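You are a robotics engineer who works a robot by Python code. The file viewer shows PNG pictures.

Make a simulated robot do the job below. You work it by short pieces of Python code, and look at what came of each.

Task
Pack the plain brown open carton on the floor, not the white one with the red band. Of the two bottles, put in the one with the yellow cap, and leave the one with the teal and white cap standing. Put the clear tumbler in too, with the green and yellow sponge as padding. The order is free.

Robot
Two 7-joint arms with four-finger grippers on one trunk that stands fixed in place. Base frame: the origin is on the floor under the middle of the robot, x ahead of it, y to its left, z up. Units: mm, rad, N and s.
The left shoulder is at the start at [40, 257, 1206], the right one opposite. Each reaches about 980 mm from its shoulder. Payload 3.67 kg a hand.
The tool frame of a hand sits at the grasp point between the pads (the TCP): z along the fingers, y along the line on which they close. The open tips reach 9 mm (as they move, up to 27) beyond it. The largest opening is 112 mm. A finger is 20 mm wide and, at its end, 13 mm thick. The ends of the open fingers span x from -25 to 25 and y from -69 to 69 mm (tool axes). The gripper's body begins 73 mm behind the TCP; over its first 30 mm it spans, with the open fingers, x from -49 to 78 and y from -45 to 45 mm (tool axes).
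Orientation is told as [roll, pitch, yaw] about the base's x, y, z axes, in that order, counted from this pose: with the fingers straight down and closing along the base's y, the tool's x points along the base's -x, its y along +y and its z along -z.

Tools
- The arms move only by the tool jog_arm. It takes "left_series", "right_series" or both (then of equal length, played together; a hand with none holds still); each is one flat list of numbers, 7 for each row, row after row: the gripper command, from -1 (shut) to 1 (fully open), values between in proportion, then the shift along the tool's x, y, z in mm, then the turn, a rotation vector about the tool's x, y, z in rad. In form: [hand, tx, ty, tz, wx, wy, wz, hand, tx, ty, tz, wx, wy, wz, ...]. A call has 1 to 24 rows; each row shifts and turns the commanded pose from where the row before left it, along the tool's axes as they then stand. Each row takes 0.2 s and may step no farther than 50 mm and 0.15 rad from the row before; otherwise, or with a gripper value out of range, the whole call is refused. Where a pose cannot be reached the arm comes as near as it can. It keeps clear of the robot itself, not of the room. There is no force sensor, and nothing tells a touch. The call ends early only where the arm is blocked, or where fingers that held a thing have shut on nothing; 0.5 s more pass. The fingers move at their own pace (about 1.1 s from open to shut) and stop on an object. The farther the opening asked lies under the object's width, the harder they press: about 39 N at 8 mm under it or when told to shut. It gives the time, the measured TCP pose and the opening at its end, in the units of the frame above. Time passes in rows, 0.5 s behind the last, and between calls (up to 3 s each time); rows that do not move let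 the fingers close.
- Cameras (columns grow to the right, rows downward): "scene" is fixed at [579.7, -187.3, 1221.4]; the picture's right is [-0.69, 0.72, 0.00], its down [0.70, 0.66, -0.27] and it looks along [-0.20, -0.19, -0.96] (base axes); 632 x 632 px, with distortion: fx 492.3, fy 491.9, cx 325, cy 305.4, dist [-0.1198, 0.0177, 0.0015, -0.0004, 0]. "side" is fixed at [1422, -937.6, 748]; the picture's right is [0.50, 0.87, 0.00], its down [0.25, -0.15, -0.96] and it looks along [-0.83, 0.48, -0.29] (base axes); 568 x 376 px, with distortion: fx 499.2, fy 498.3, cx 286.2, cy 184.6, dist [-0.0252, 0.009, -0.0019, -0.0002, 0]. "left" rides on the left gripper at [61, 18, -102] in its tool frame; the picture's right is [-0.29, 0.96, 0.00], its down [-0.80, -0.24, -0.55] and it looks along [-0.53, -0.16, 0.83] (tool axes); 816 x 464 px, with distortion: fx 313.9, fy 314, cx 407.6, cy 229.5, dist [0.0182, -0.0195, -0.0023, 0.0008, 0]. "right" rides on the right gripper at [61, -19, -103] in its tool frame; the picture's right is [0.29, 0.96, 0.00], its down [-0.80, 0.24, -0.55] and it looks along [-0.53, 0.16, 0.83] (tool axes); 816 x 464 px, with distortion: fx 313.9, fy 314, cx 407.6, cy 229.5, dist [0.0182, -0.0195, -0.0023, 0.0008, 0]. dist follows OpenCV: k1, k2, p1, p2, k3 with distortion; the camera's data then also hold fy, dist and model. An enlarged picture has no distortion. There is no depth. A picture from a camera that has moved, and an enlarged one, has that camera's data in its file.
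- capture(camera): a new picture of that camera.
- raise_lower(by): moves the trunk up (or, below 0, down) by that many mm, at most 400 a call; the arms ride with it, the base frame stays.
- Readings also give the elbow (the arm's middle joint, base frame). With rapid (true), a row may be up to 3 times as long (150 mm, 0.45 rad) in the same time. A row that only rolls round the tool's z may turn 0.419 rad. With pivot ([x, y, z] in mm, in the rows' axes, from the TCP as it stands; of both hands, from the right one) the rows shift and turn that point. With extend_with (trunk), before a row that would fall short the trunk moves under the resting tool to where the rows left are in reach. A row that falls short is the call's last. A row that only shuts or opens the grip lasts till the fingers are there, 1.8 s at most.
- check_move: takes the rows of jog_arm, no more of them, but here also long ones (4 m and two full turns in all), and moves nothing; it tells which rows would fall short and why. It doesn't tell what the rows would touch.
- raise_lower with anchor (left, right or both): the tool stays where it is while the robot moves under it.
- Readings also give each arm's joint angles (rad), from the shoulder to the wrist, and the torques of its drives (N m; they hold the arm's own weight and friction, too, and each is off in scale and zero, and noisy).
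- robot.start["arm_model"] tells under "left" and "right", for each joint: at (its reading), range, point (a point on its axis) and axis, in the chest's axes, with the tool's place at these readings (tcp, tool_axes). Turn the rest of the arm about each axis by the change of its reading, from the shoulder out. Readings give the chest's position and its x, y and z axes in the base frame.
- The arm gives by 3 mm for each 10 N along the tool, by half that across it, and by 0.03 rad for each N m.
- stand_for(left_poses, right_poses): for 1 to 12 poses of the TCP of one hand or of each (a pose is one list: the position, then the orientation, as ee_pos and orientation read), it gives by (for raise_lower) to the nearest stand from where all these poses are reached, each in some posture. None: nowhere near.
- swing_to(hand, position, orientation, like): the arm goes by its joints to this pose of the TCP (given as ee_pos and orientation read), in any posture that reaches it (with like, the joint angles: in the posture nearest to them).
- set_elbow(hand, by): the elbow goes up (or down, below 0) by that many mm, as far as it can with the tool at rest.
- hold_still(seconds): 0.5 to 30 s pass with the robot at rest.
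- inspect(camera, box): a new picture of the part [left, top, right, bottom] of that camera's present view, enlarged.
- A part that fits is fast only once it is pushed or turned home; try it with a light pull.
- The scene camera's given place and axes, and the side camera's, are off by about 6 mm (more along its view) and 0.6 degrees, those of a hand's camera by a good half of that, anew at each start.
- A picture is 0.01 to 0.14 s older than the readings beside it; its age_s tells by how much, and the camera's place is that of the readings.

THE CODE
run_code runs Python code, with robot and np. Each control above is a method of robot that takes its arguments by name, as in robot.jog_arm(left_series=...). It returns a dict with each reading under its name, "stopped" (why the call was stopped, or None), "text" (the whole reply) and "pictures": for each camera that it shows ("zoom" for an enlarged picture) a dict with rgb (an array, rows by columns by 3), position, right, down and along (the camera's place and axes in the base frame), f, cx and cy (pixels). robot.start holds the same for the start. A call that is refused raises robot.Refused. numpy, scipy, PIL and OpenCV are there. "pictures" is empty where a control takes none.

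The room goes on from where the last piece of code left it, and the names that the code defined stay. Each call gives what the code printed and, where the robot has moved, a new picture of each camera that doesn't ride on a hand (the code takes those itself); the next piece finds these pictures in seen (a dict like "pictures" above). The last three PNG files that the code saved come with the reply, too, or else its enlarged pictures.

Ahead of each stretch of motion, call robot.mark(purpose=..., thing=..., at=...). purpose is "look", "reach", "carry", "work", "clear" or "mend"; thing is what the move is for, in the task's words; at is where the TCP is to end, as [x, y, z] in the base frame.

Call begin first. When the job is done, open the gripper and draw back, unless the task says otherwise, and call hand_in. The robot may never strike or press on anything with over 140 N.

Request:
begin()

```text
The code runs in /workdir/runs/start0.
t: 0.0
left_ee_pos: [351.8, -13.8, 634.7]
left_orientation: [0.001, 0.002, 0.0]
left_gripper_width: 111.8
left_joint angles: [0.171, 0.237, -0.967, 1.728, 0.274, -1.627, 0.976]
left_joint torques: [12.92, -5.93, 3.33, 11.4, -0.01, 0.04, -0.02]
left_elbow: [113.7, 314.5, 865.6]
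right_ee_pos: [341.4, -375.0, 581.8]
right_orientation: [0.001, 0.003, 0.001]
right_gripper_width: 112.2
right_joint angles: [-0.253, 0.904, -0.417, 1.817, 0.695, -1.185, 0.489]
right_joint torques: [9.89, 16.95, 8.31, 10.06, -0.02, -0.08, -0.01]
right_elbow: [13.4, -523.6, 979.9]
trunk travel left (down, up): [-327.0, 186.0]
chest position: [3.0, -1.9, 1205.9]
chest axes: [[1.0, 0.0004, -0.0025], [-0.0004, 1.0, 0.0016], [0.0025, -0.0016, 1.0]]
at 0 s; pictures: scene, side
```

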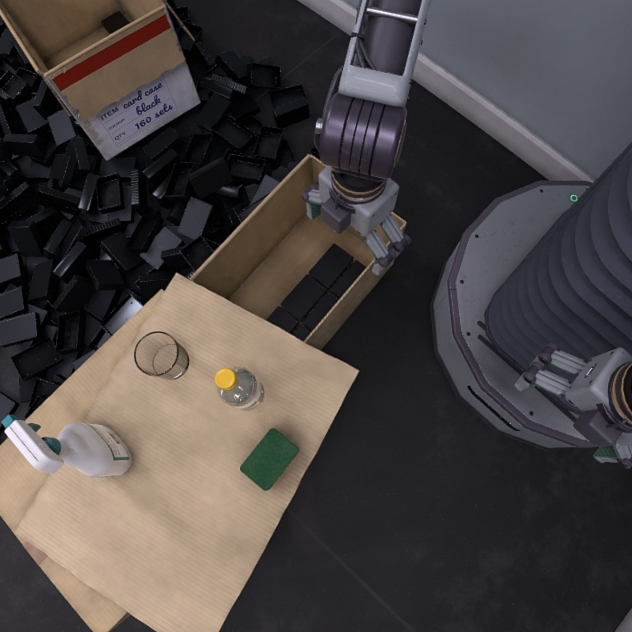

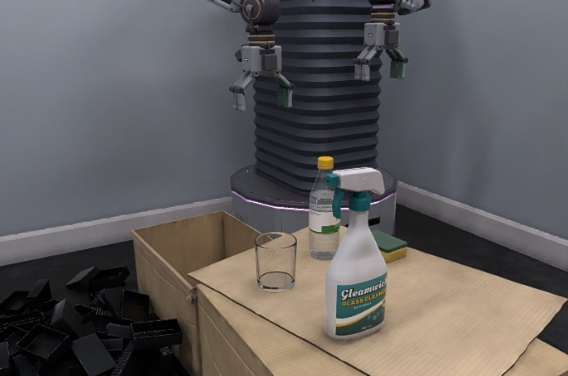

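```python
from PIL import Image
import cv2, json
print(robot.start.keys())
print(robot.start['arm_model'])
P={}
for c in ['scene','side','left','right']:
    r=robot.capture(camera=c)
    p=r['pictures'][c]; P[c]=p
    print(c,{k:v for k,v in p.items() if k!='rgb'})
Image.fromarray(P['left']['rgb']).save('l.png');Image.fromarray(P['right']['rgb']).save('r.png')
Image.fromarray(P['scene']['rgb']).resize((1264,1264),Image.LANCZOS).save('s.png')
```

```text
dict_keys(['stopped', 'text', 't', 'left_ee_pos', 'left_orientation', 'left_gripper_width', 'left_joint angles', 'left_joint torques', 'left_elbow', 'right_ee_pos', 'right_orientation', 'right_gripper_width', 'right_joint angles', 'right_joint torques', 'right_elbow', 'trunk travel left (down, up)', 'chest position', 'chest axes', 'pictures', 'arm_model'])
{'left': {'at': [0.17087, 0.23719, -0.96656, 1.72805, 0.27454, -1.62682, 0.97616], 'range': [[-1.15192, 2.96706], [-0.40143, 2.56563], [-2.56563, 2.56563], [0.03491, 2.51327], [-2.86234, 2.86234], [-2.00713, 2.00713], [-3.00197, 3.00197]], 'point': [[37.0, 183.0, 0.7], [37.0, 258.4, 0.6], [54.7, 283.1, -100.4], [115.1, 314.6, -339.0], [195.0, 212.3, -362.4], [346.9, -12.3, -346.1], [347.1, -12.4, -401.1]], 'axis': [[0.0, -1.0, 0.0016], [0.985, 0.0003, 0.1725], [-0.1677, -0.2335, 0.9578], [-0.7876, -0.5527, -0.2726], [-0.5594, 0.8267, -0.06], [-0.8282, -0.5605, -0.002], [-0.0039, 0.0022, 1.0]], 'slides': [False, False, False, False, False, False, False], 'tcp': [347.8, -12.7, -567.6], 'tool_axes': [[-1.0, -0.0003, -0.0039], [-0.0003, 1.0, -0.0022], [0.0039, -0.0022, -1.0]]}, 'right': {'at': [-0.25255, 0.9046, -0.41783, 1.81724, 0.69464, -1.18525, 0.48852], 'range': [[-1.15192, 2.96706], [-0.40143, 2.56563], [-2.56563, 2.56563], [0.03491, 2.51327], [-2.86234, 2.86234],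 [-2.00713, 2.00713], [-3.00197, 3.00197]], 'point': [[37.0, -179.2, 1.3], [37.0, -254.6, 1.4], [20.9, -337.6, -61.6], [9.3, -523.2, -225.9], [115.7, -490.4, -296.7], [338.3, -372.3, -398.2], [338.5, -372.5, -453.2]], 'axis': [[0.0, -1.0, 0.0016], [-0.9689, 0.0004, 0.2474], [-0.1529, -0.7871, -0.5975], [0.571, -0.5639, 0.5967], [0.8195, 0.4345, -0.3736], [0.4698, -0.8828, 0.0039], [0.0041, -0.0022, -1.0]], 'slides': [False, False, False, False, False, False, False], 'tcp': [339.2, -372.8, -619.7], 'tool_axes': [[-1.0, -0.0005, -0.0041], [-0.0005, 1.0, -0.0022], [0.0041, -0.0022, -1.0]]}}
scene {'position': array([ 579.7, -187.3, 1221.4]), 'right': array([-0.6899,  0.7239,  0.    ]), 'down': array([ 0.6965,  0.6638, -0.2724]), 'along': array([-0.1972, -0.1879, -0.9622]), 'f': 492.3, 'cx': 325.0, 'cy': 305.4, 'fy': 491.9, 'dist': array([-0.1198,  0.0177,  0.0015, -0.0004,  0.    ]), 'model': 'radial', 'age_s': 0.049}
side {'position': array([1422. , -937.6,  748. ]), 'right': array([0.4986, 0.8668, 0.    ]), 'down': array([ 0.2531, -0.1456, -0.9564]), 'along': array([-0.8291,  0.4769, -0.292 ]), 'f': 499.2, 'cx': 286.2, 'cy': 184.6, 'fy': 498.3, 'dist': array([-0.0252,  0.009 , -0.0019, -0.0002,  0.    ]), 'model': 'radial', 'age_s': 0.031}
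left {'position': array([289.8,   3. , 737.1]), 'right': array([ 2.893e-01,  9.572e-01, -8.000e-04]), 'down': array([ 0.7972, -0.2405,  0.5538]), 'along': array([ 0.5299, -0.1608, -0.8326]), 'f': 313.9, 'cx': 407.6, 'cy': 229.5, 'fy': 314.0, 'dist': array([ 0.0182, -0.0195, -0.0023,  0.0008,  0.    ]), 'model': 'radial', 'age_s': 0.022}
right {'position': array([ 280.1, -393.6,  685.1]), 'right': array([-2.879e-01,  9.576e-01,  7.000e-04]), 'down': array([0.7972, 0.2393, 0.5542]), 'along': array([ 0.5306,  0.1601, -0.8323]), 'f': 313.9, 'cx': 407.6, 'cy': 229.5, 'fy': 314.0, 'dist': array([ 0.0182, -0.0195, -0.0023,  0.0008,  0.    ]), 'model': 'radial', 'age_s': 0.039}
at 0 s; pictures: l.png, r.png, s.png
```

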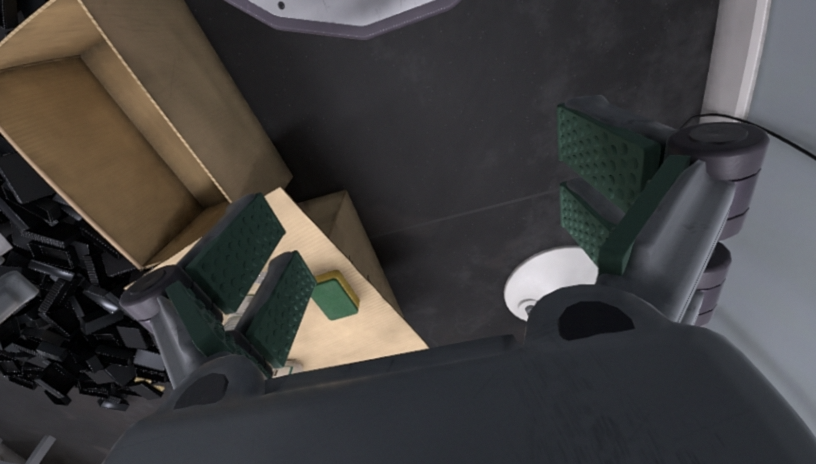

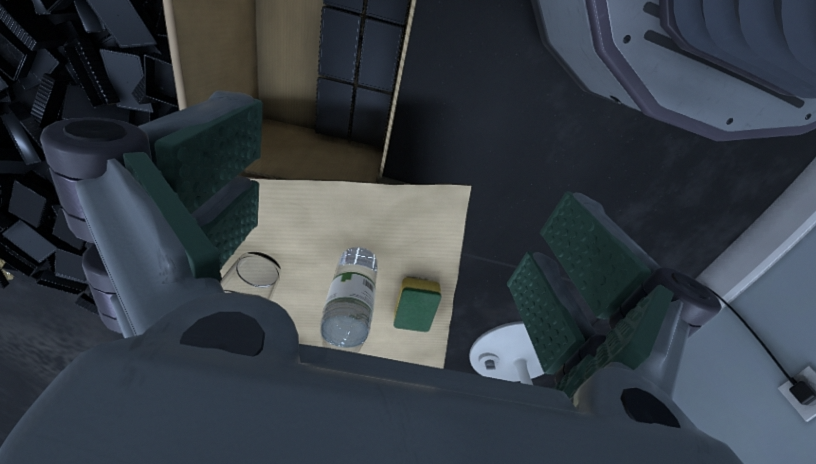

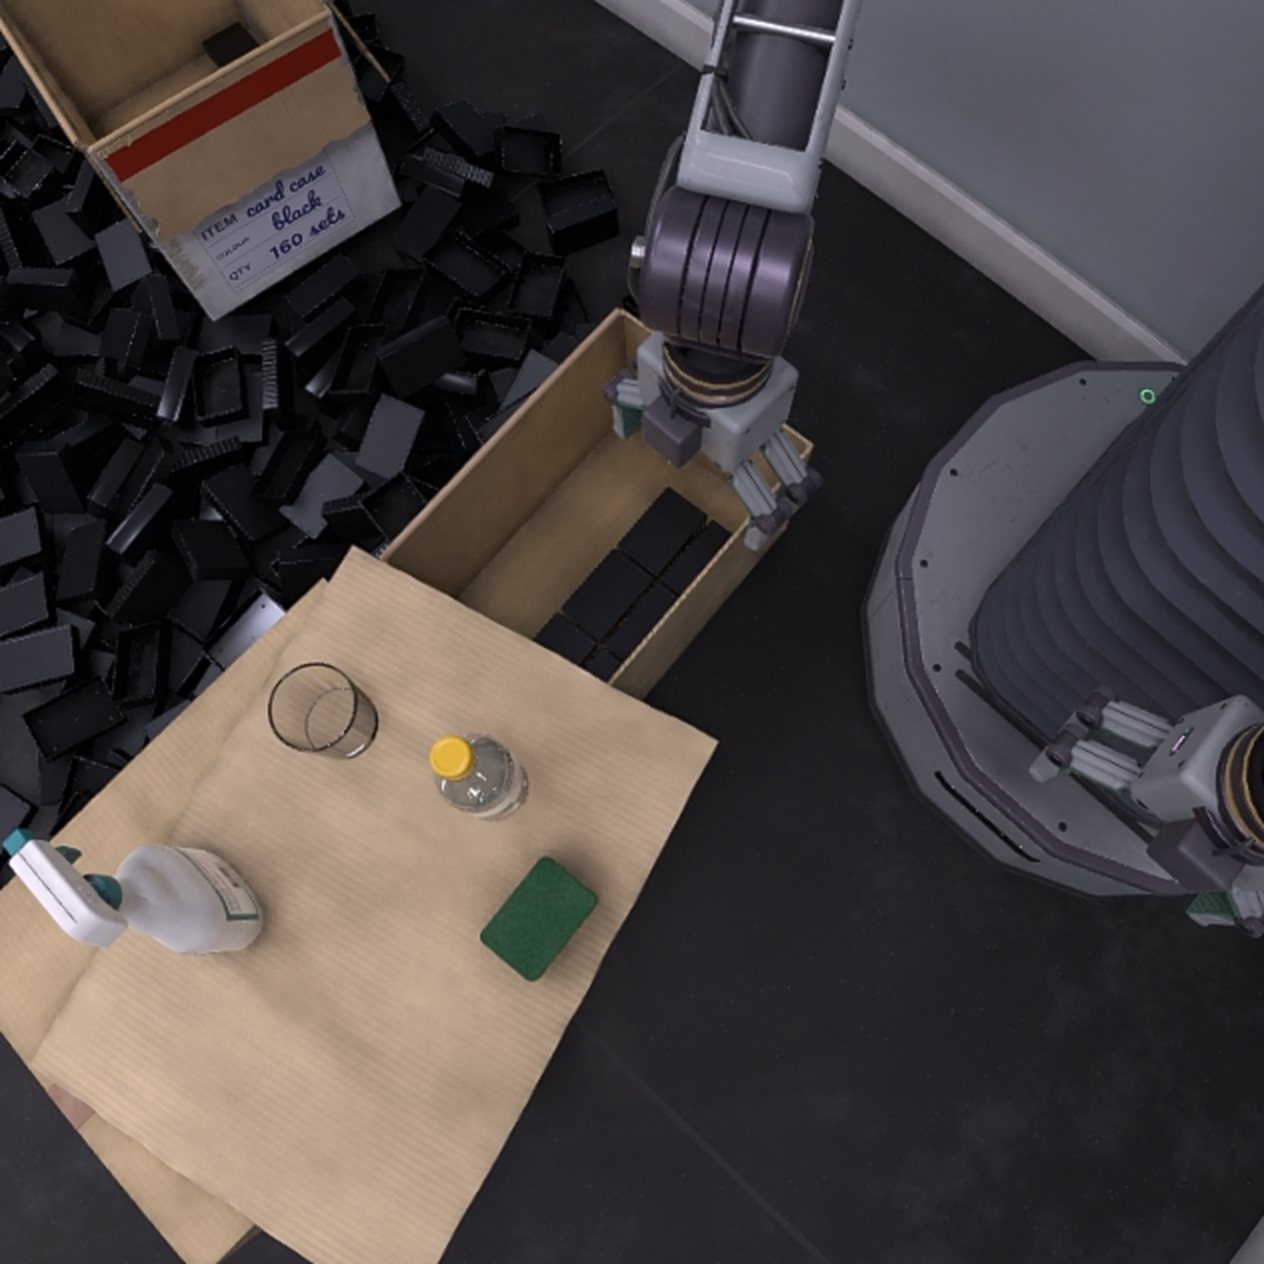

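```python
def ray(p,u,v):
    K=np.array([[p['f'],0,p['cx']],[0,p.get('fy',p['f']),p['cy']],[0,0,1.]])
    d=p.get('dist',None)
    if d is None: d=np.zeros(5)
    n=cv2.undistortPointsIter(np.array([[[u,v]]],float),K,np.array(d,float),None,None,(3,100,1e-9))[0,0]
    r=n[0]*np.array(p['right'])+n[1]*np.array(p['down'])+np.array(p['along'])
    return np.array(p['position'],float), r/np.linalg.norm(r)
def proj(p,X):
    X=np.atleast_2d(np.array(X,float))-p['position']
    Q=np.stack([X@p['right'],X@p['down'],X@p['along']],1)
    K=np.array([[p['f'],0,p['cx']],[0,p.get('fy',p['f']),p['cy']],[0,0,1.]])
    d=p.get('dist',None)
    if d is None: d=np.zeros(5)
    return cv2.projectPoints(Q,np.zeros(3),np.zeros(3),K,np.array(d,float))[0][:,0]
def onz(p,u,v,z):
    o,r=ray(p,u,v); return o+r*(z-o[2])/r[2]
def tri(*obs):
    A=np.zeros((3,3));b=np.zeros(3);R=[]
    for p,u,v in obs:
        o,r=ray(p,u,v);M=np.eye(3)-np.outer(r,r);A+=M;b+=M@o;R.append((o,M))
    X=np.linalg.solve(A,b)
    return X.round(1),[round(float(np.linalg.norm(M@(X-o))),1) for o,M in R]
Z={}
def zoom(name,cam,box):
    r=robot.inspect(camera=cam,box=box);p=r['pictures']['zoom'];Z[name]=p
    Image.fromarray(p['rgb']).save(name+'.png');print(name,p['rgb'].shape,p['f'],p['cx'],p['cy']);return p
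zoom('z1','scene',[110,300,310,500]);zoom('z2','side',[230,140,430,310]);zoom('z3','scene',[170,140,430,400])
```

```text
z1 (632, 632, 3) 1487.8 677.3 18.0
z2 (377, 568, 3) 1099.0 186.9 98.2
z3 (632, 632, 3) 1167.6 377.5 403.9
at 0 s; pictures: z1.png, z2.png, z3.png
```

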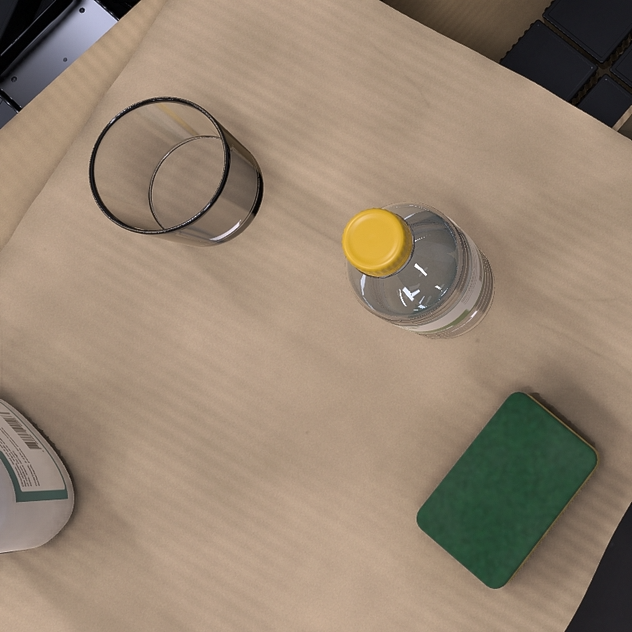

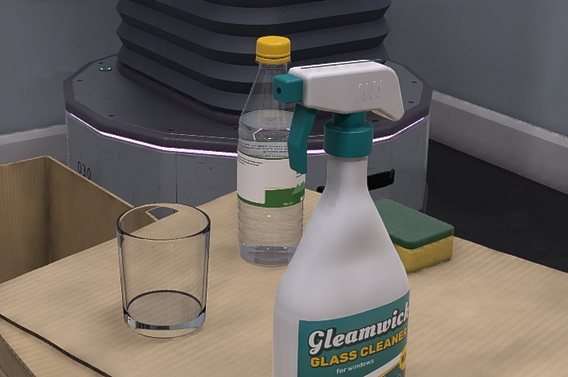

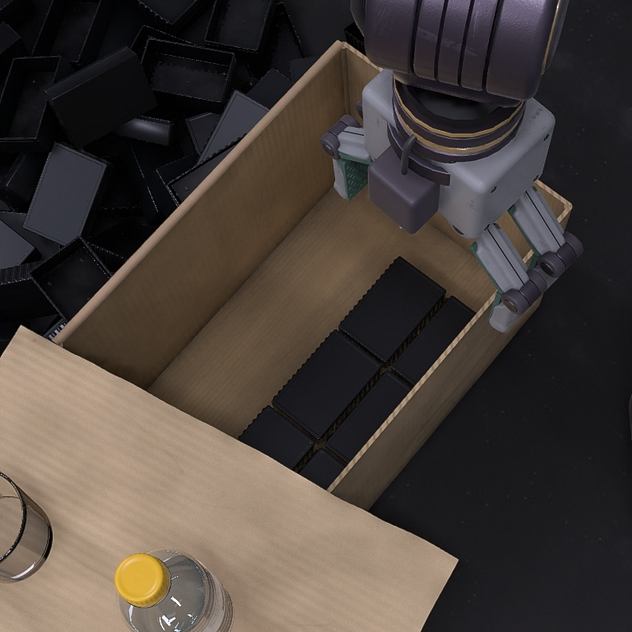

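```python
print('cap top',tri((Z['z1'],374,238),(Z['z2'],273,40)))
print('glass rim',tri((Z['z1'],159.5,165),(Z['z2'],163.5,221)))
print('glass in bottom',tri((Z['z1'],203,188),(Z['z2'],164,308)))
print('table corner',tri((P['scene'],359,371),(P['right'],471,186),(P['left'],281,187)))
zoom('z4','side',[110,190,310,376]);zoom('z5','left',[0,0,320,300]);zoom('z6','right',[150,0,490,240])
```

```text
cap top (array([ 607.5, -366. ,  500.1]), [9.6, 9.6])
glass rim (array([ 670.3, -517. ,  373.4]), [10.0, 10.0])
glass in bottom (array([ 670.1, -516.9,  291.4]), [10.0, 10.0])
table corner (array([ 439.2, -245.2,  288.1]), [12.2, 8.0, 5.5])
z4 (377, 568, 3) 999.4 437.6 -11.0
z5 (459, 816, 3) 444.0 684.5 353.3
z6 (459, 816, 3) 599.0 576.6 437.9
at 0 s; pictures: z4.png, z5.png, z6.png
```

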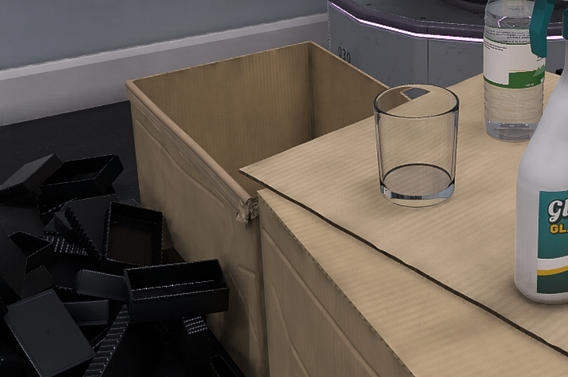

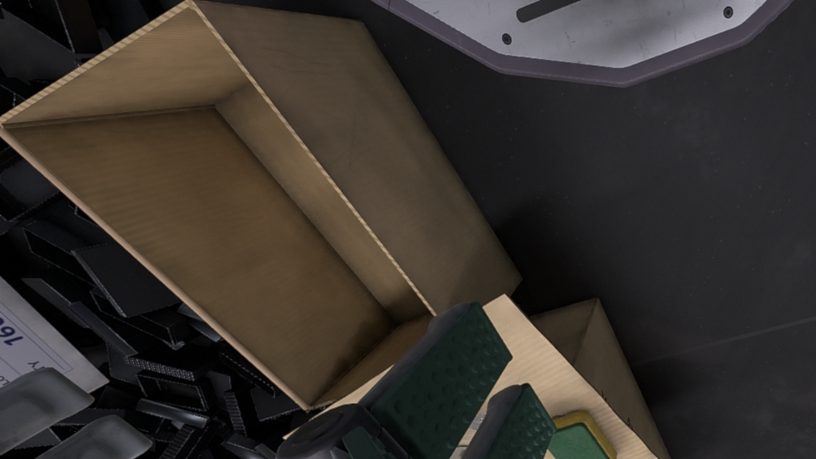

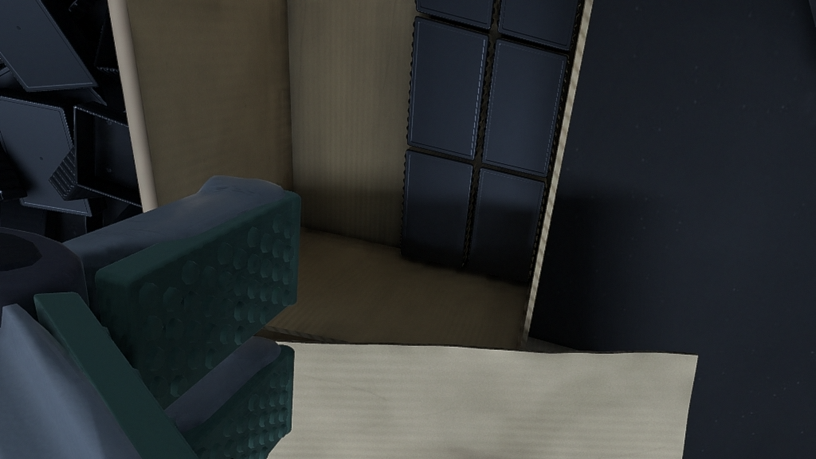

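```python
zoom('z7','right',[210,220,470,370]);zoom('z8','side',[215,30,335,120]);zoom('z9','side',[330,10,440,90])
print({k:v for k,v in Z['z7'].items() if k!='rgb'})
```

```text
z7 (459, 816, 3) 959.4 614.6 28.7
z8 (377, 568, 3) 2081.7 330.7 646.2
z9 (377, 568, 3) 2332.9 -179.3 819.4
{'position': array([ 280.1, -393.6,  685.1]), 'right': array([-2.879e-01,  9.576e-01,  7.000e-04]), 'down': array([0.7972, 0.2393, 0.5542]), 'along': array([ 0.5306,  0.1601, -0.8323]), 'f': 959.4, 'cx': 614.6, 'cy': 28.7, 'age_s': 0.039}
at 0 s; pictures: z7.png, z8.png, z9.png
```

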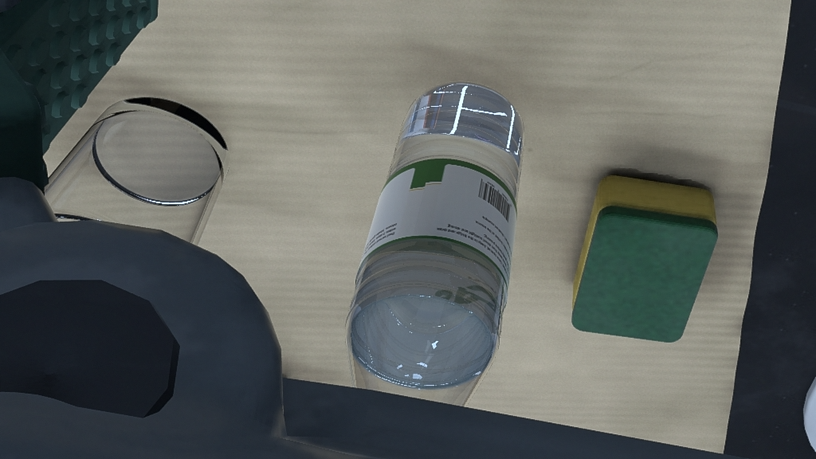

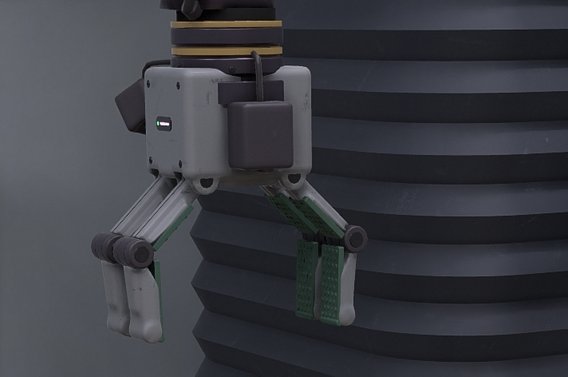

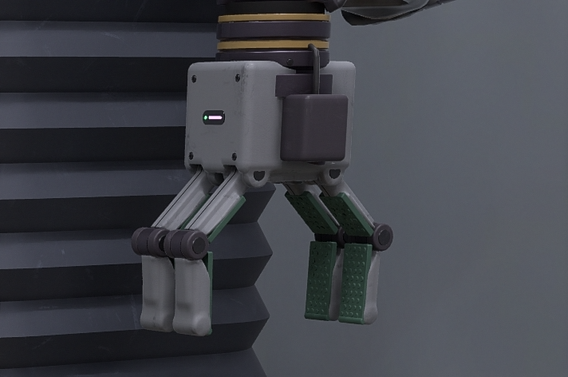

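```python
zoom('z10','scene',[290,160,420,290]);zoom('z11','scene',[502,340,632,470]);zoom('z12','left',[220,170,460,390])
```

```text
z10 (632, 632, 3) 2346.7 170.2 705.3
z11 (632, 632, 3) 2111.7 -772.2 -135.0
z12 (459, 816, 3) 654.8 548.9 123.5
at 0 s; pictures: z10.png, z11.png, z12.png
```

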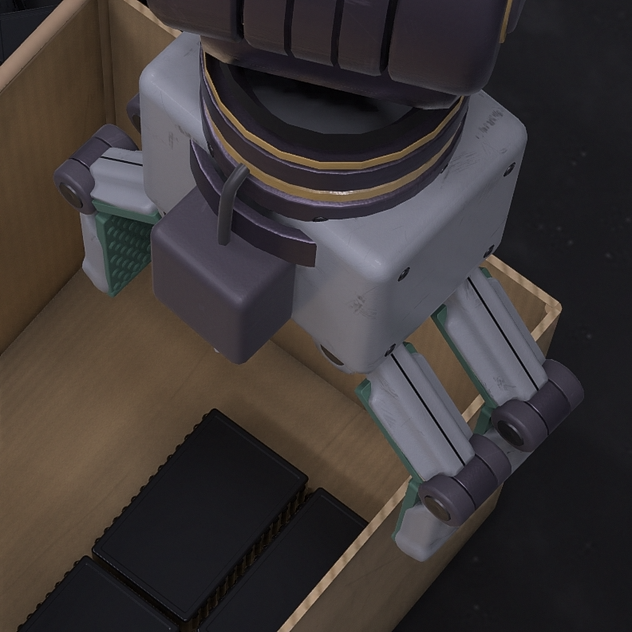

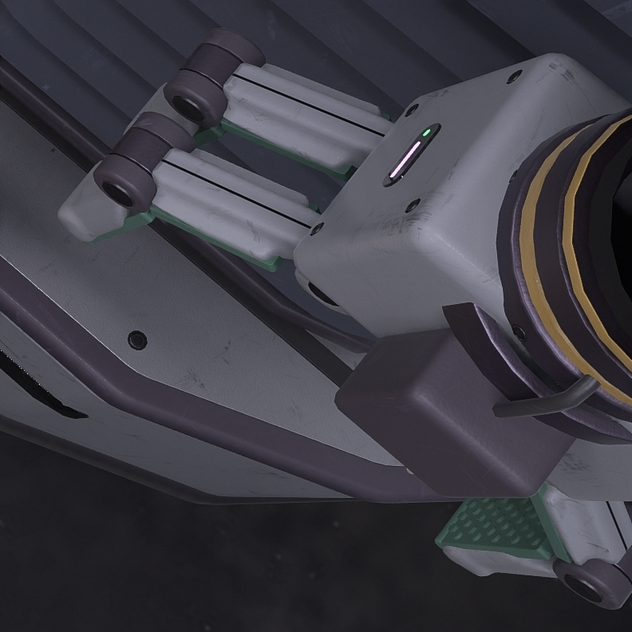

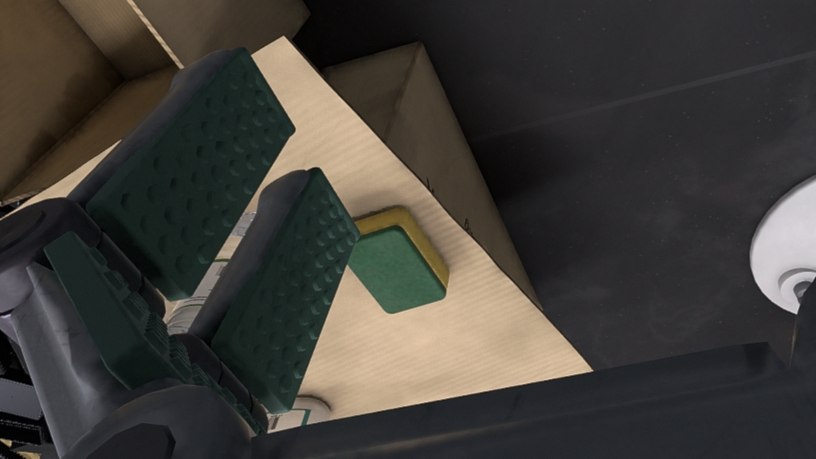

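```python
from scipy.optimize import least_squares
from scipy.spatial.transform import Rotation as Rot
R0=np.diag([-1.,1,-1])
def Rof(o): return Rot.from_euler('xyz',o).as_matrix()@R0
def oof(R): return Rot.from_matrix(R@R0).as_euler('xyz')
S=robot.start
def toolpt(h,x,S=S): return np.array(S[h+'_ee_pos'])+Rof(S[h+'_orientation'])@np.array(x,float)
V=dict(P);V.update(Z)
camof={'scene':'scene','side':'side','left':'left','right':'right','z1':'scene','z2':'side','z3':'scene','z4':'side','z5':'left','z6':'right','z7':'right','z8':'side','z9':'side','z10':'scene','z11':'scene','z12':'left'}
cams=['scene','side','left','right']
def corr(p,d):
    q=dict(p);A=np.stack([p['right'],p['down'],p['along']],1)
    q['position']=p['position']+A@d[:3];B=A@Rot.from_rotvec(d[3:]).as_matrix()
    q['right'],q['down'],q['along']=B.T;return q
pts={
'sheet1':[('z3',458,560),('z6',698,355),('z12',286,36)],
'sheet2':[('z3',21,325),('z4',239,169)],
'cap':[('z1',373,238),('z2',273,40)],
'grim':[('z1',159.5,165),('z2',163.5,221)],
'gbot':[('z1',203,188),('z2',164,308),('z7',158,157)],
'A':[('z3',340,41),('z4',126,82)],
'B':[('z10',563,305),('z4',309,41),('z5',191,-2)],
's1':[('z1',517,388),('z7',601,205)],
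's2':[('z1',602,455),('z7',720,219),('z12',400,222)],
's3':[('z1',497,593),('z7',680,344),('z12',448,297),('z2',457,229)],
's4':[('z1',412,520),('z7',570,328),('z12',389,316),('z2',411,243)],
'inb':[('z5',397,323),('z6',293,226)],
'led':[('z11',427,132),('z9',206,117)],
}
known=[(toolpt('right',[-25,-56,9]),[('z10',113,296),('right',258,223)]),
(toolpt('right',[-25,56,9]),[('z10',394,540),('z8',338,325),('right',507,284)]),
(toolpt('right',[25,56,9]),[('z8',296,316),('right',569,192)]),
(toolpt('right',[25,-56,9]),[('right',262,100)]),
(toolpt('left',[-25,-56,9]),[('z11',92,242),('left',315,282)]),
(toolpt('left',[-25,56,9]),[('z11',436,541),('z9',362,323),('left',560,224)]),
(toolpt('left',[25,56,9]),[('z9',305,318),('left',558,105)]),
(toolpt('left',[25,-56,9]),[('left',262,194)])]
for X,ob in known:
    for n,u,v in ob: print(n,(u,v),proj(V[n],X)[0].round(1))
def ba(pts,known,verbose=True):
    names=list(pts);x0=np.concatenate([np.zeros(24)]+[tri(*[(V[n],u,v) for n,u,v in pts[k]])[0] for k in names])
    def res(x):
        D={c:x[6*i:6*i+6] for i,c in enumerate(cams)};r=[]
        for c in cams:
            s=1 if c in('scene','side') else .55
            r+=list(D[c]/(np.array([4,4,7,.007,.007,.007])*s))
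        W={n:corr(V[n],D[camof[n]]) for n in V}
        for X,ob in [(x[24+3*i:27+3*i],pts[k]) for i,k in enumerate(names)]+known:
            for n,u,v in ob:
                dist=np.linalg.norm(X-W[n]['position']);sig=np.hypot(1.2,0.8*W[n]['f']/dist)
                r+=list((proj(W[n],X)[0]-[u,v])/sig)
        return np.array(r)
    so=least_squares(res,x0,loss='soft_l1',x_scale='jac')
    D={c:so.x[6*i:6*i+6] for i,c in enumerate(cams)}
    X={k:so.x[24+3*i:27+3*i] for i,k in enumerate(names)}
    if verbose:
        for c in cams: print(c,D[c][:3].round(1),np.degrees(D[c][3:]).round(2))
        for k in names: print(k,X[k].round(1),[(proj(corr(V[n],D[camof[n]]),X[k])[0]-[u,v]).round(1).tolist() for n,u,v in pts[k]])
    return D,X
D,X=ba(pts,known)
W={n:corr(V[n],D[camof[n]]) for n in V}
for Xk,ob in known:
    for n,u,v in ob: print(n,(proj(W[n],Xk)[0]-(u,v)).round(1))
```

```text
z10 (113, 296) [ 73.8 265.1]
right (258, 223) [264.5 223.6]
z10 (394, 540) [346.5 503.8]
z8 (338, 325) [347.5 322.9]
right (507, 284) [504.5 280.1]
z8 (296, 316) [305.8 312.4]
right (569, 192) [562.  190.2]
right (262, 100) [270.6 104.4]
z11 (92, 242) [ 31.7 218.5]
left (315, 282) [315.  281.8]
z11 (436, 541) [361.8 506.9]
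z9 (362, 323) [379.7 325. ]
left (560, 224) [556.9 225.1]
z9 (305, 318) [322.  318.4]
left (558, 105) [551.8 105.2]
left (262, 194) [258.2 192. ]
scene [-6.6 -2.3  5.6] [ 0.62 -0.57  0.46]
side [-1.8  0.6 -5.4] [0.04 0.33 0.43]
left [-0.9 -0.   0.3] [ 0.1  -0.2  -0.02]
right [ 0.8 -0.7  5. ] [-0.07 -0.24 -0.02]
sheet1 [ 440.4 -254.5  286.3] [[0.0, 0.4], [-0.2, 0.4], [-0.4, -0.5]]
sheet2 [ 546.3 -659.5  287.7] [[0.0, 0.1], [-0.1, -0.0]]
cap [ 614.3 -376.   504.3] [[-0.0, -0.2], [0.2, 0.0]]
grim [ 675.3 -527.4  379.6] [[-0.1, -0.3], [0.3, 0.1]]
gbot [ 675.  -528.1  297.8] [[1.3, 0.3], [0.0, 0.4], [-0.9, 0.5]]
A [ 141.2 -675.6  242.2] [[-0.1, -0.4], [0.4, 0.2]]
B [ 120.5 -400.3  242.3] [[-0.7, -0.2], [1.3, 0.2], [-0.1, -0.3]]
s1 [ 625.7 -298.1  313.4] [[-0.3, -0.1], [0.3, -0.0]]
s2 [ 618.5 -234.6  312.3] [[0.4, 0.5], [-0.3, 0.2], [-0.5, -0.3]]
s3 [ 712.8 -225.6  318.9] [[0.0, 0.4], [-0.7, -1.0], [0.8, 0.3], [-0.2, -0.8]]
s4 [ 718.6 -289.1  319.8] [[-0.3, -0.1], [0.9, 1.6], [-0.4, -0.8], [-0.5, 0.7]]
inb [ 532.2 -640.3   13. ] [[0.2, 2.8], [0.3, -0.9]]
led [345.5 -56.  743.3] [[-0.1, -1.0], [0.8, 0.1]]
z10 [ 2.2 -0. ]
right [0.5 1.7]
z10 [-1.5 -6.4]
z8 [-1.9 -0.4]
right [ 0.5 -1. ]
z8 [-1.6 -1.6]
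right [-0.9 -2.1]
right [0.9 0.1]
z11 [0.3 6.2]
left [2.8 0.4]
z11 [-1.1 -0. ]
z9 [0.6 1.1]
left [0.7 1.7]
z9 [ 0.2 -0.1]
left [-1.9  0.3]
left [-0.5 -1.5]
at 0 s; pictures: none, as the robot has not moved
```

```python
np.set_printoptions(suppress=True,precision=1)
print('glass rim',[onz(W['z1'],u,v,379.6) for u,v in [(89,172),(230,158),(165,97),(153,234)]])
print('glass base',[onz(W['z2'],u,v,287) for u,v in [(124,318),(205,318),(164,337)]])
print('bottle base',[onz(W['z2'],u,v,287) for u,v in [(239,255),(270,267)]], onz(W['z7'],466,83,287))
def atdist(p,u,v,xy):
    o,r=ray(p,u,v);t=((np.array(xy)-o[:2])@r[:2])/(r[:2]@r[:2]);Q=o+r*t;return Q,np.linalg.norm(Q[:2]-xy).round(1)
for uv in [(256,42),(290,42),(255,58),(259,66),(247,95),(238,120),(237,150),(237,200),(238,250),(303,200)]: print('bottle',uv,atdist(W['z2'],*uv,X['cap'][:2]))
for uv in [(116,221),(211,221),(119,270),(208,270),(123,318),(205,318)]: print('glass',uv,atdist(W['z2'],*uv,X['grim'][:2]))
print('rim -y',[onz(W['z3'],u,v,242) for u,v in [(338,43),(56,343),(345,48),(64,346)]], onz(W['z4'],246,203,242),onz(W['z5'],308,410,242))
print('rim +y',[onz(W['z3'],u,v,242) for u,v in [(331,491),(450,345)]],[onz(W['z6'],u,v,242) for u,v in [(526,340),(589,0)]])
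print('rim +x',[onz(W['z6'],u,v,242) for u,v in [(265,331),(340,341)]],onz(W['z5'],330,402,242))
print('outer bottom',[onz(W['z5'],u,v,0) for u,v in [(362,20),(521,279)]])
for z in (5,10):
  print('inner bottom',[onz(W['z5'],u,v,z) for u,v in [(215,106),(397,323)]],[onz(W['z6'],u,v,z) for u,v in [(293,226),(288,0),(400,247)]],[onz(W['z3'],u,v,z) for u,v in [(150,388),(330,192)]])
print('cases')
print(tri((W['z3'],272,404),(W['z6'],406,147)),tri((W['z3'],338,329),(W['z6'],415,15)),tri((W['z3'],319,444),(W['z6'],477,164)),tri((W['z3'],385,368),(W['z6'],493,33)))
print('sheet edge',[onz(W['z3'],u,v,287) for u,v in [(21,325),(150,390),(240,440),(330,492),(400,528),(458,560)]])
print('spray top',tri((W['scene'],8,421),(W['side'],328,180)),'base',onz(W['side'],355,333,287),onz(W['scene'],105,452,287))
```

```text
glass rim [array([ 705.7, -553.7,  379.6]), array([ 644.9, -500.8,  379.6]), array([ 646.8, -555.2,  379.6]), array([ 703.9, -500. ,  379.6])]
glass base [array([ 654.3, -556.6,  287. ]), array([ 690.6, -496.1,  287. ]), array([ 701.2, -542.9,  287. ])]
bottle base [array([ 598.2, -401. ,  287. ]), array([ 636.1, -390.2,  287. ])] [ 588.1 -381.6  287. ]
bottle (256, 42) (array([ 605.5, -389.1,  502.3]), np.float64(15.9))
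bottle (290, 42) (array([ 623.4, -363.5,  502.7]), np.float64(15.4))
bottle (255, 58) (array([ 605.1, -389.7,  487. ]), np.float64(16.6))
bottle (259, 66) (array([ 607.2, -386.6,  479.3]), np.float64(12.8))
bottle (247, 95) (array([ 601.3, -395.7,  451. ]), np.float64(23.6))
bottle (238, 120) (array([ 597. , -402.7,  426.4]), np.float64(31.9))
bottle (237, 150) (array([ 596.6, -403.3,  396.3]), np.float64(32.6))
bottle (237, 200) (array([ 596.8, -403. ,  345. ]), np.float64(32.2))
bottle (238, 250) (array([ 597.5, -401.8,  292.3]), np.float64(30.8))
bottle (303, 200) (array([ 633. , -350.9,  346.7]), np.float64(31.3))
glass (116, 221) (array([ 657.5, -563.5,  381.2]), np.float64(40.2))
glass (211, 221) (array([ 696.1, -493.5,  379.9]), np.float64(39.8))
glass (119, 270) (array([ 658.1, -562.1,  335.9]), np.float64(38.8))
glass (208, 270) (array([ 694.7, -495.6,  334.5]), np.float64(37.3))
glass (123, 318) (array([ 659.1, -560. ,  290.1]), np.float64(36.4))
glass (205, 318) (array([ 693.3, -497.7,  288.7]), np.float64(34.7))
rim -y [array([ 144.2, -675.1,  242. ]), array([ 534.5, -646.9,  242. ]), array([ 143.6, -666.4,  242. ]), array([ 531.6, -639.6,  242. ])] [ 535.1 -651.   242. ] [ 539. -653.  242.]
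rim +y [array([ 463.9, -376. ,  242. ]), array([ 297.3, -390.7,  242. ])] [array([ 484.9, -374.9,  242. ]), array([ 262.4, -391.8,  242. ])]
rim +x [array([ 536.6, -573.8,  242. ]), array([ 528.3, -516.5,  242. ])] [ 535.7 -611.1  242. ]
outer bottom [array([ 122.2, -399.1,    0. ]), array([ 518.2, -377.1,    0. ])]
inner bottom [array([ 145. , -668.2,    5. ]), array([ 529.5, -643.9,    5. ])] [array([ 536.3, -643.5,    5. ]), array([ 330.3, -654.7,    5. ]), array([ 525.5, -527.9,    5. ])] [array([ 487.9, -643.3,    5. ]), array([ 185. , -663.2,    5. ])]
inner bottom [array([ 146. , -663.6,   10. ]), array([ 527.8, -639.5,   10. ])] [array([ 534.4, -641.7,   10. ]), array([ 329.9, -652.7,   10. ]), array([ 523.7, -526.9,   10. ])] [array([ 488.3, -641.5,   10. ]), array([ 186.6, -661.2,   10. ])]
cases
(array([ 414.6, -526.5,   36.7]), [1.9, 1.9]) (array([ 306.7, -533.2,   37.8]), [1.5, 1.5]) (array([ 411.1, -459.2,   32.4]), [0.2, 0.2]) (array([ 300.7, -468. ,   23.6]), [0.0, 0.0])
sheet edge [array([ 546.2, -659.9,  287. ]), array([ 510.9, -537.6,  287. ]), array([ 489.8, -452.1,  287. ]), array([ 470.4, -367.6,  287. ]), array([ 453.1, -306. ,  287. ]), array([ 440.3, -254.7,  287. ])]
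spray top (array([ 871.1, -547.2,  548.5]), [2.3, 2.3]) base [ 880.9 -497.7  287. ] [ 880.9 -495.3  287. ]
at 0 s; pictures: none, as the robot has not moved
```

```python
def zoomc(name,cam,box):
    p=zoom(name,cam,box);V[name]=p;camof[name]=cam;W[name]=corr(p,D[cam]);return W[name]
def onplane(p,u,v,pt,n):
    o,r=ray(p,u,v);n=np.array(n,float);return o+r*((np.array(pt)-o)@n)/(r@n)
def intool(h,Xw,S=S): return Rof(S[h+'_orientation']).T@(Xw-np.array(S[h+'_ee_pos']))
for nm,uv,xx in [('knuckle+',(356,239),-27),('knuckle-',(141,254),-27),('knuckle+ outer',(367,239),-27),('pivot-',(206,183),-30),('pivot+',(295,178),-30),('padtop',(344,247),-25),('padtip',(338,325),-25),('box bl',(243,170),-49),('box tr',(293,102),-49),('body tr',(311,68),-30)]:
    print(nm,intool('right',onplane(W['z8'],*uv,toolpt('right',[xx,0,0]),[1,0,0])))
for nm,uv in [('cam',(114,98)),('cam',(130,132)),('cam',(140,79))]:
    print(nm,intool('right',onplane(W['z8'],*uv,toolpt('right',[0,-38,0]),[0,1,0])))
print('box corner',intool('right',tri((W['z10'],243,318),(W['z8'],290,103))[0]))
for uv in [(317,127),(408,140),(322,160),(392,177),(330,95),(405,108)]:
    print('wrist',onz(W['scene'],*uv,581.8+222)-np.array([341.4,-375,0]))
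zoomc('z13','scene',[270,0,470,200]);zoomc('z14','side',[190,0,450,120])
```

```text
knuckle+ [-26.9  68.6 -40.2]
knuckle- [-26.8 -70.  -40. ]
knuckle+ outer [-27.   76.1 -39.8]
pivot- [-29.7 -30.3 -76.9]
pivot+ [-29.8  26.4 -77.1]
padtop [-25.   61.6 -35.8]
padtip [-25.1  57.2   9.3]
box bl [-48.7 -17.  -84.5]
box tr [ -48.7   15.  -119.9]
body tr [ -29.6   37.5 -137.2]
cam [  72.   -37.8 -119.4]
cam [  51.3  -37.8 -100.9]
cam [  35.6  -37.8 -131.1]
box corner [ -49.1   15.3 -118.4]
wrist [ 25.2 -40.2 803.8]
wrist [-25.3  36.  803.8]
wrist [ 49.9  -9.9 803.8]
wrist [ 17.8  52.  803.8]
wrist [-12.8 -58.  803.8]
wrist [-53.2   8.8 803.8]
z13 (632, 632, 3) 1415.5 176.9 937.6
z14 (377, 568, 3) 1086.4 209.8 426.9
at 0 s; pictures: z13.png, z14.png
```

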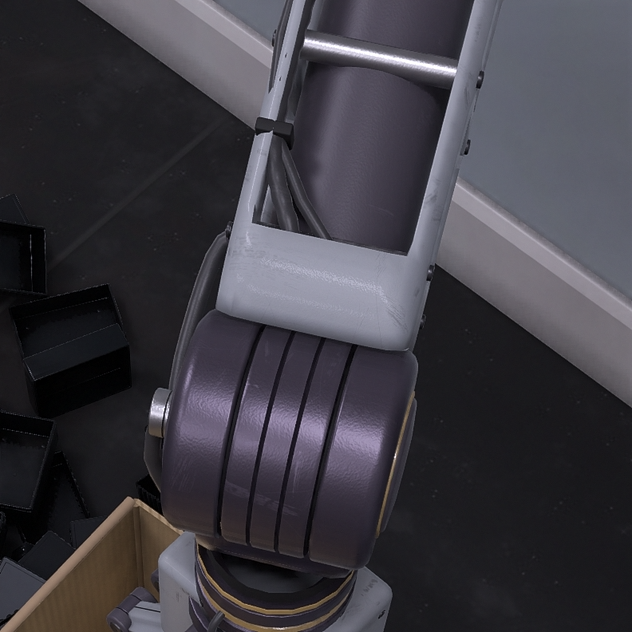

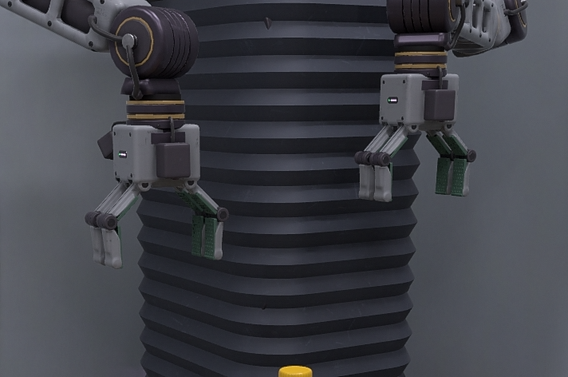

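```python
from scipy.interpolate import CubicSpline, PchipInterpolator
from scipy.spatial.transform import Slerp
rad=np.radians
def Rl(a,phi,roll=0):
    a,phi=rad(a),rad(phi)
    z=np.array([-np.cos(phi)*np.sin(a),-np.sin(phi)*np.sin(a),-np.cos(a)]);x=np.array([np.cos(phi)*np.cos(a),np.sin(phi)*np.cos(a),-np.sin(a)])
    return np.stack([x,np.cross(z,x),z],1)@Rot.from_rotvec([0,0,rad(roll)]).as_matrix()
CY=3.8;CO=np.array([146.5,-668.3,0]);CR=Rot.from_euler('z',CY,degrees=True).as_matrix()
def cw(u,v,z): return CO+CR@np.array([u,v,z],float)
def wc(Xw): return (np.array(Xw)-CO)@CR
def grid(x,y,z,n=4): return np.array(np.meshgrid(np.linspace(*x,n),np.linspace(*y,n),np.linspace(*z,n))).reshape(3,-1).T
def handpts(w):
    dz=np.sqrt(55**2-(w/2-15)**2);kz=-77+dz;L={}
    L['fing']=np.vstack([grid((-25,25),(s*w/2,s*(w/2+13)),(kz,kz+49),5) for s in(1,-1)])
    L['knuck']=np.vstack([grid((-28,28),(s*(w/2+5),s*(w/2+21)),(kz-8,kz+8)) for s in(1,-1)])
    L['body']=np.vstack([grid((-30,30),(-42,42),(-138,-73)),grid((-49,-30),(-17,17),(-120,-84)),grid((-33,33),(-33,33),(-180,-138))])
    L['cam']=grid((35,78),(-45,5),(-140,-85))
    s=np.random.RandomState(0).randn(200,3);L['wrist']=s/np.linalg.norm(s,axis=1)[:,None]*56+[0,0,-221.5]
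    return L
def sdbox(Q,lo,hi):
    c=(np.array(lo)+hi)/2;h=(np.array(hi)-lo)/2;q=np.abs(Q-c)-h
    return np.linalg.norm(np.maximum(q,0),axis=1)+np.minimum(q.max(1),0)
def sdcyl(Q,c,r,z0,z1):
    q=np.stack([np.linalg.norm(Q[:,:2]-np.array(c)[:2],axis=1)-r,np.abs(Q[:,2]-(z0+z1)/2)-(z1-z0)/2],1)
    return np.linalg.norm(np.maximum(q,0),axis=1)+np.minimum(q.max(1),0)
TR=Rot.from_euler('z',14.6,degrees=True).as_matrix()
ENV={'wall-y':lambda Q:sdbox(wc(Q),[-6,-6,0],[394,0,242]),'wall+y':lambda Q:sdbox(wc(Q),[-6,264,0],[394,271,242]),
'wall-x':lambda Q:sdbox(wc(Q),[-6,-6,0],[0,271,242]),'wall+x':lambda Q:sdbox(wc(Q),[387,-6,0],[394,271,242]),
'cases':lambda Q:sdbox(wc(Q),[60,121,0],[388,264,38]),
'table':lambda Q:sdbox((Q-[546,-660,0])@TR,[-4,0,0],[600,420,287]),
'spray':lambda Q:sdcyl(Q,[880,-500],60,287,565),
'bottle':lambda Q:np.minimum(sdcyl(Q,[614.5,-376],32,287,450),sdcyl(Q,[614.5,-376],16,287,504)),
'glass':lambda Q:sdcyl(Q,[675,-527.5],40,287,380)}
def clear(poses,held=None,skip=(),top=6):
    best={}
    for i,(p,R,w) in enumerate(poses):
        L=handpts(w)
        if held is not None: L['held']=held
        for k,Q in L.items():
            Qw=Q@R.T+p
            for e,f in ENV.items():
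                if e in skip: continue
                d=f(Qw).min()
                if d<best.get((e,k),(1e9,))[0]: best[(e,k)]=(round(float(d),1),i)
    print(sorted([(v,k) for k,v in best.items()])[:top])
ST={'r':robot.start}
def cur():
    r=ST['r'];return np.array(r['right_ee_pos'],float),Rof(r['right_orientation'])
def g(w): return float(np.clip(w/56-1,-1,1))
def rows_of(poses,start=None):
    p0,R0_=start or cur();rows=[]
    for p,R,w in poses:
        t=R0_.T@(p-p0);r=Rot.from_matrix(R0_.T@R).as_rotvec()
        assert np.linalg.norm(t)<=50 and np.linalg.norm(r)<=.15,(len(rows)//7,t,np.linalg.norm(r))
        rows+=[g(w),*map(float,t),*map(float,r)];p0,R0_=p,R
    return rows
def ease(n,a=.25,b=.3):
    t=(np.arange(n)+.5)/n;v=np.minimum(1,np.minimum(t/a if a else 1,(1-t)/b if b else 1));v=np.maximum(v*np.ones(n),.1);return np.cumsum(v)/v.sum()
def curve(way,r=50):
    way=[np.array(w,float) for w in way];out=[way[0]]
    for i in range(1,len(way)-1):
        a,b,c=way[i-1:i+2];ri=r[i-1] if hasattr(r,'__len__') else r
        la,lc=np.linalg.norm(a-b),np.linalg.norm(c-b)
        A=b+(a-b)/la*min(ri,la*(.5 if i>1 else .95));C=b+(c-b)/lc*min(ri,lc*(.5 if i<len(way)-2 else .95))
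        out+=[(1-t)**2*A+2*t*(1-t)*b+t*t*C for t in np.linspace(0,1,15)]
    out=np.array(out+[way[-1]]);s=np.r_[0,np.cumsum(np.linalg.norm(np.diff(out,axis=0),axis=1))]
    return lambda f:np.array([np.interp(f*s[-1],s,out[:,k]) for k in range(3)])
def sm(t,a=0,b=1): t=np.clip((t-a)/(b-a),0,1);return t*t*(3-2*t)
def rint(Ra,Rb,f): return Ra@Rot.from_rotvec(Rot.from_matrix(Ra.T@Rb).as_rotvec()*f).as_matrix()
def path(way,Ra,Rb,wa,wb,n,r=50,rot=(0,1),gr=(0,1),e=(.25,.3)):
    c=curve(way,r);return [(c(f),rint(Ra,Rb,sm((i+1)/n,*rot)),wa+(wb-wa)*sm((i+1)/n,*gr)) for i,f in enumerate(ease(n,*e))]
def show(r):
    ST['r']=r
    for k in ['stopped','t','right_ee_pos','right_orientation','right_gripper_width','right_joint angles','right_joint torques','right_elbow','chest position','left_ee_pos']:
        v=r.get(k);print(k,v.tolist() if hasattr(v,'tolist') else v)
def go(poses,**kw):
    r=robot.jog_arm(right_series=rows_of(poses),**kw);show(r)
    p,R=cur();print('err',p-poses[-1][0],np.degrees(Rot.from_matrix(R@poses[-1][1].T).as_rotvec()));return r
def pl(p,R): return [*map(float,p),*map(float,oof(R))]
Gp=np.array([675.2,-527.6,364.]);GR=Rl(22,170)
key=[(Gp,GR,112),(cw(283,68,83),Rl(22,108),96),(np.array([642,-264.5,324.]),Rl(55,185.5),86),(cw(205,68,80),Rl(35,180,180),80),(np.array([614.5,-376,504.]),Rl(0,90),60),(cw(179,68,222),Rl(0,90),60)]
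for k in key:
    clear([k],top=4);print(robot.stand_for(right_poses=[pl(k[0],k[1])])['text'])
print(robot.stand_for(right_poses=[pl(k[0],k[1]) for k in key])['text'])
```

```text
[((15.9, 0), ('glass', 'fing')), ((26.5, 0), ('glass', 'knuck')), ((42.7, 0), ('bottle', 'knuck')), ((43.8, 0), ('glass', 'body'))]
by: -300.0
[((24.1, 0), ('table', 'knuck')), ((24.8, 0), ('wall-y', 'fing')), ((29.8, 0), ('cases', 'fing')), ((31.3, 0), ('table', 'fing'))]
by: None
[((5.4, 0), ('table', 'fing')), ((12.4, 0), ('bottle', 'knuck')), ((20.4, 0), ('bottle', 'fing')), ((21.9, 0), ('table', 'cam'))]
by: -300.0
[((6.4, 0), ('wall-y', 'knuck')), ((10.5, 0), ('cases', 'fing')), ((13.0, 0), ('wall-y', 'fing')), ((23.6, 0), ('wall-y', 'wrist'))]
by: None
[((14.0, 0), ('bottle', 'fing')), ((25.8, 0), ('bottle', 'knuck')), ((73.0, 0), ('bottle', 'body')), ((87.2, 0), ('bottle', 'cam'))]
by: -300.0
[((36.7, 0), ('wall-y', 'knuck')), ((40.2, 0), ('wall-y', 'fing')), ((63.7, 0), ('wall-y', 'body')), ((121.4, 0), ('wall-y', 'cam'))]
by: -300.0
by: None
at 0 s; pictures: scene, side
```

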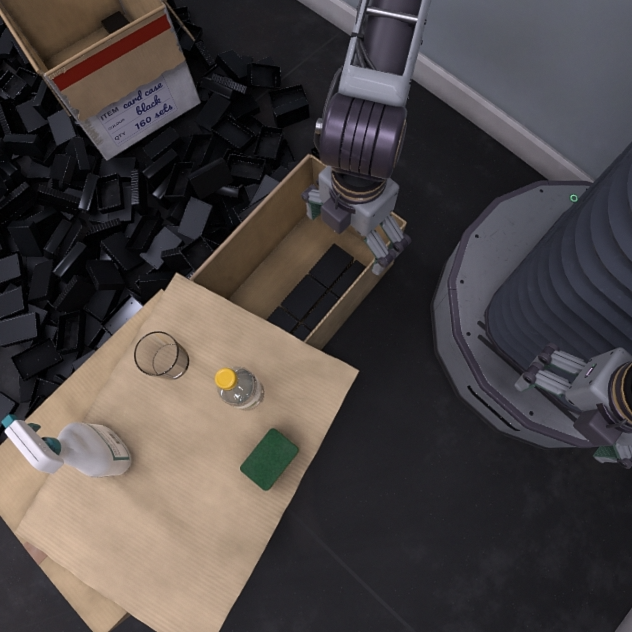

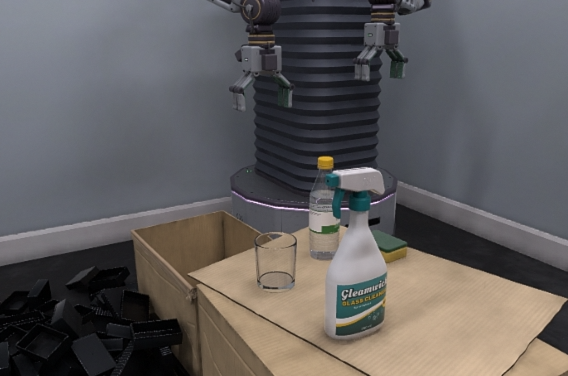

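```python
for nm,p,R in [('glass',cw(283,68,83),Rl(22,108)),('sponge',cw(205,68,80),Rl(35,180,180))]:
    for dz in (5,10,15,20,27,40,60):
        q=p+[0,0,dz];wr=q-R[:,2]*221.5
        print(nm,dz,np.linalg.norm(wr-[40,-256.5,907]).round(1),robot.stand_for(right_poses=[pl(q,R)])['text'])
def longrow(p,R,w=112,start=None):
    p0,R0_=start or cur();return [g(w),*map(float,R0_.T@(p-p0)),*map(float,Rot.from_matrix(R0_.T@R).as_rotvec())]
for dz in (327,310):
    print(robot.check_move(right_series=longrow(cw(283,68,83+dz),Rl(22,108)))['text'])
```

```text
glass 5 752.3 by: None
glass 10 748.2 by: None
glass 15 744.1 by: None
glass 20 740.1 by: None
glass 27 734.4 by: None
glass 40 724.0 by: None
glass 60 708.1 by: -300.0
sponge 5 742.7 by: None
sponge 10 738.4 by: None
sponge 15 734.1 by: None
sponge 20 729.9 by: None
sponge 27 723.9 by: None
sponge 40 712.8 by: -300.0
sponge 60 695.9 by: -300.0
every row is in reach
every row is in reach
at 0 s; pictures: scene, side
```

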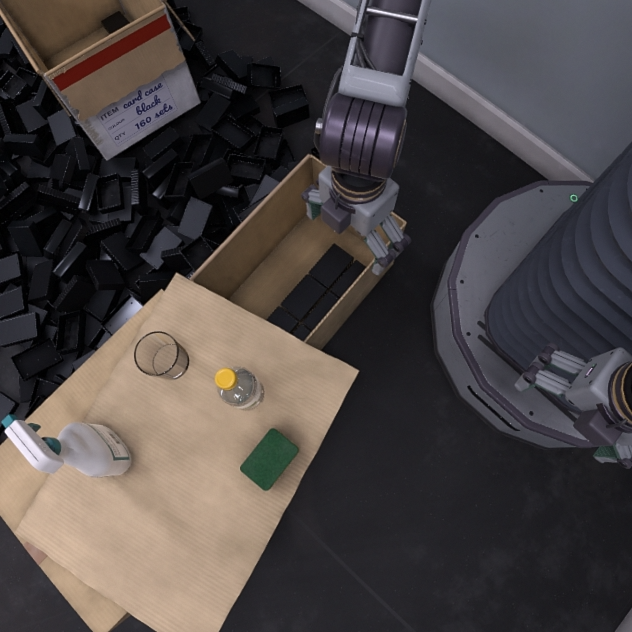

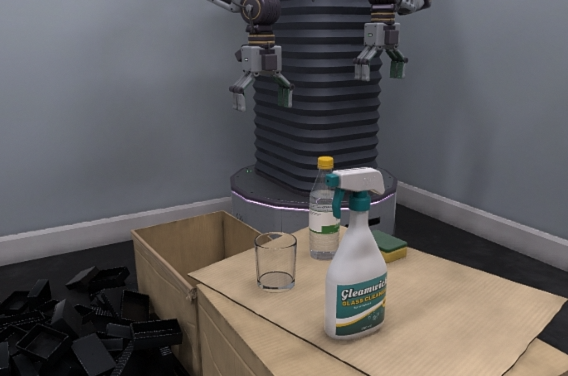

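```python
AM=robot.start['arm_model']['right']
def fk(q,chest=None,CA=None):
    r=ST['r'];chest=np.array(r['chest position']) if chest is None else chest;CA=np.array(r['chest axes']).T if CA is None else CA
    R=np.eye(3);t=np.zeros(3);J=[];AX=[]
    for i in range(7):
        p=np.array(AM['point'][i]);a=np.array(AM['axis'][i]);a=a/np.linalg.norm(a)
        J.append(R@p+t);AX.append(R@a);Ri=Rot.from_rotvec(a*(q[i]-AM['at'][i])).as_matrix()
        t=t+R@(p-Ri@p);R=R@Ri
    return chest+CA@(R@np.array(AM['tcp'])+t),CA@R@np.array(AM['tool_axes']).T,chest+np.array(J)@CA.T,np.array(AX)@CA.T
q=np.array(AM['at'])
for e in (.035,.1,.2,.3,.4,.5,.6,.7):
    q[3]=e;p,R,J,_=fk(q);print(e,np.linalg.norm(J[5]-J[1]).round(1))
for dz in (305,300,290,280,270,260):
    print(dz,robot.check_move(right_series=longrow(cw(283,68,83+dz),Rl(22,108)))['text'])
```

```text
0.035 752.1
0.1 753.3
0.2 753.8
0.3 752.3
0.4 749.0
0.5 743.8
0.6 736.7
0.7 727.9
305 every row is in reach
300 every row is in reach
290 right hand would fall short: row 1 (row 1: the arm is stretched; short by 9.0 mm and 0.035 rad; the last pose is in reach with the trunk moved by -100.0 mm; with extend_with the robot looks for a place from which the rows are in reach)
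280 right hand would fall short: row 1 (row 1: the arm is stretched; short by 18.0 mm and 0.07 rad; the last pose is in reach with the trunk moved by -100.0 mm; with extend_with the robot looks for a place from which the rows are in reach)
270 right hand would fall short: row 1 (row 1: the arm is stretched; short by 27.0 mm and 0.105 rad; the last pose is in reach with the trunk moved by -100.0 mm; with extend_with the robot looks for a place from which the rows are in reach)
260 right hand would fall short: row 1 (row 1: the arm is stretched; short by 35.0 mm and 0.14 rad; the last pose is in reach with the trunk moved by -150.0 mm; with extend_with the robot looks for a place from which the rows are in reach)
at 0 s; pictures: scene, side
```

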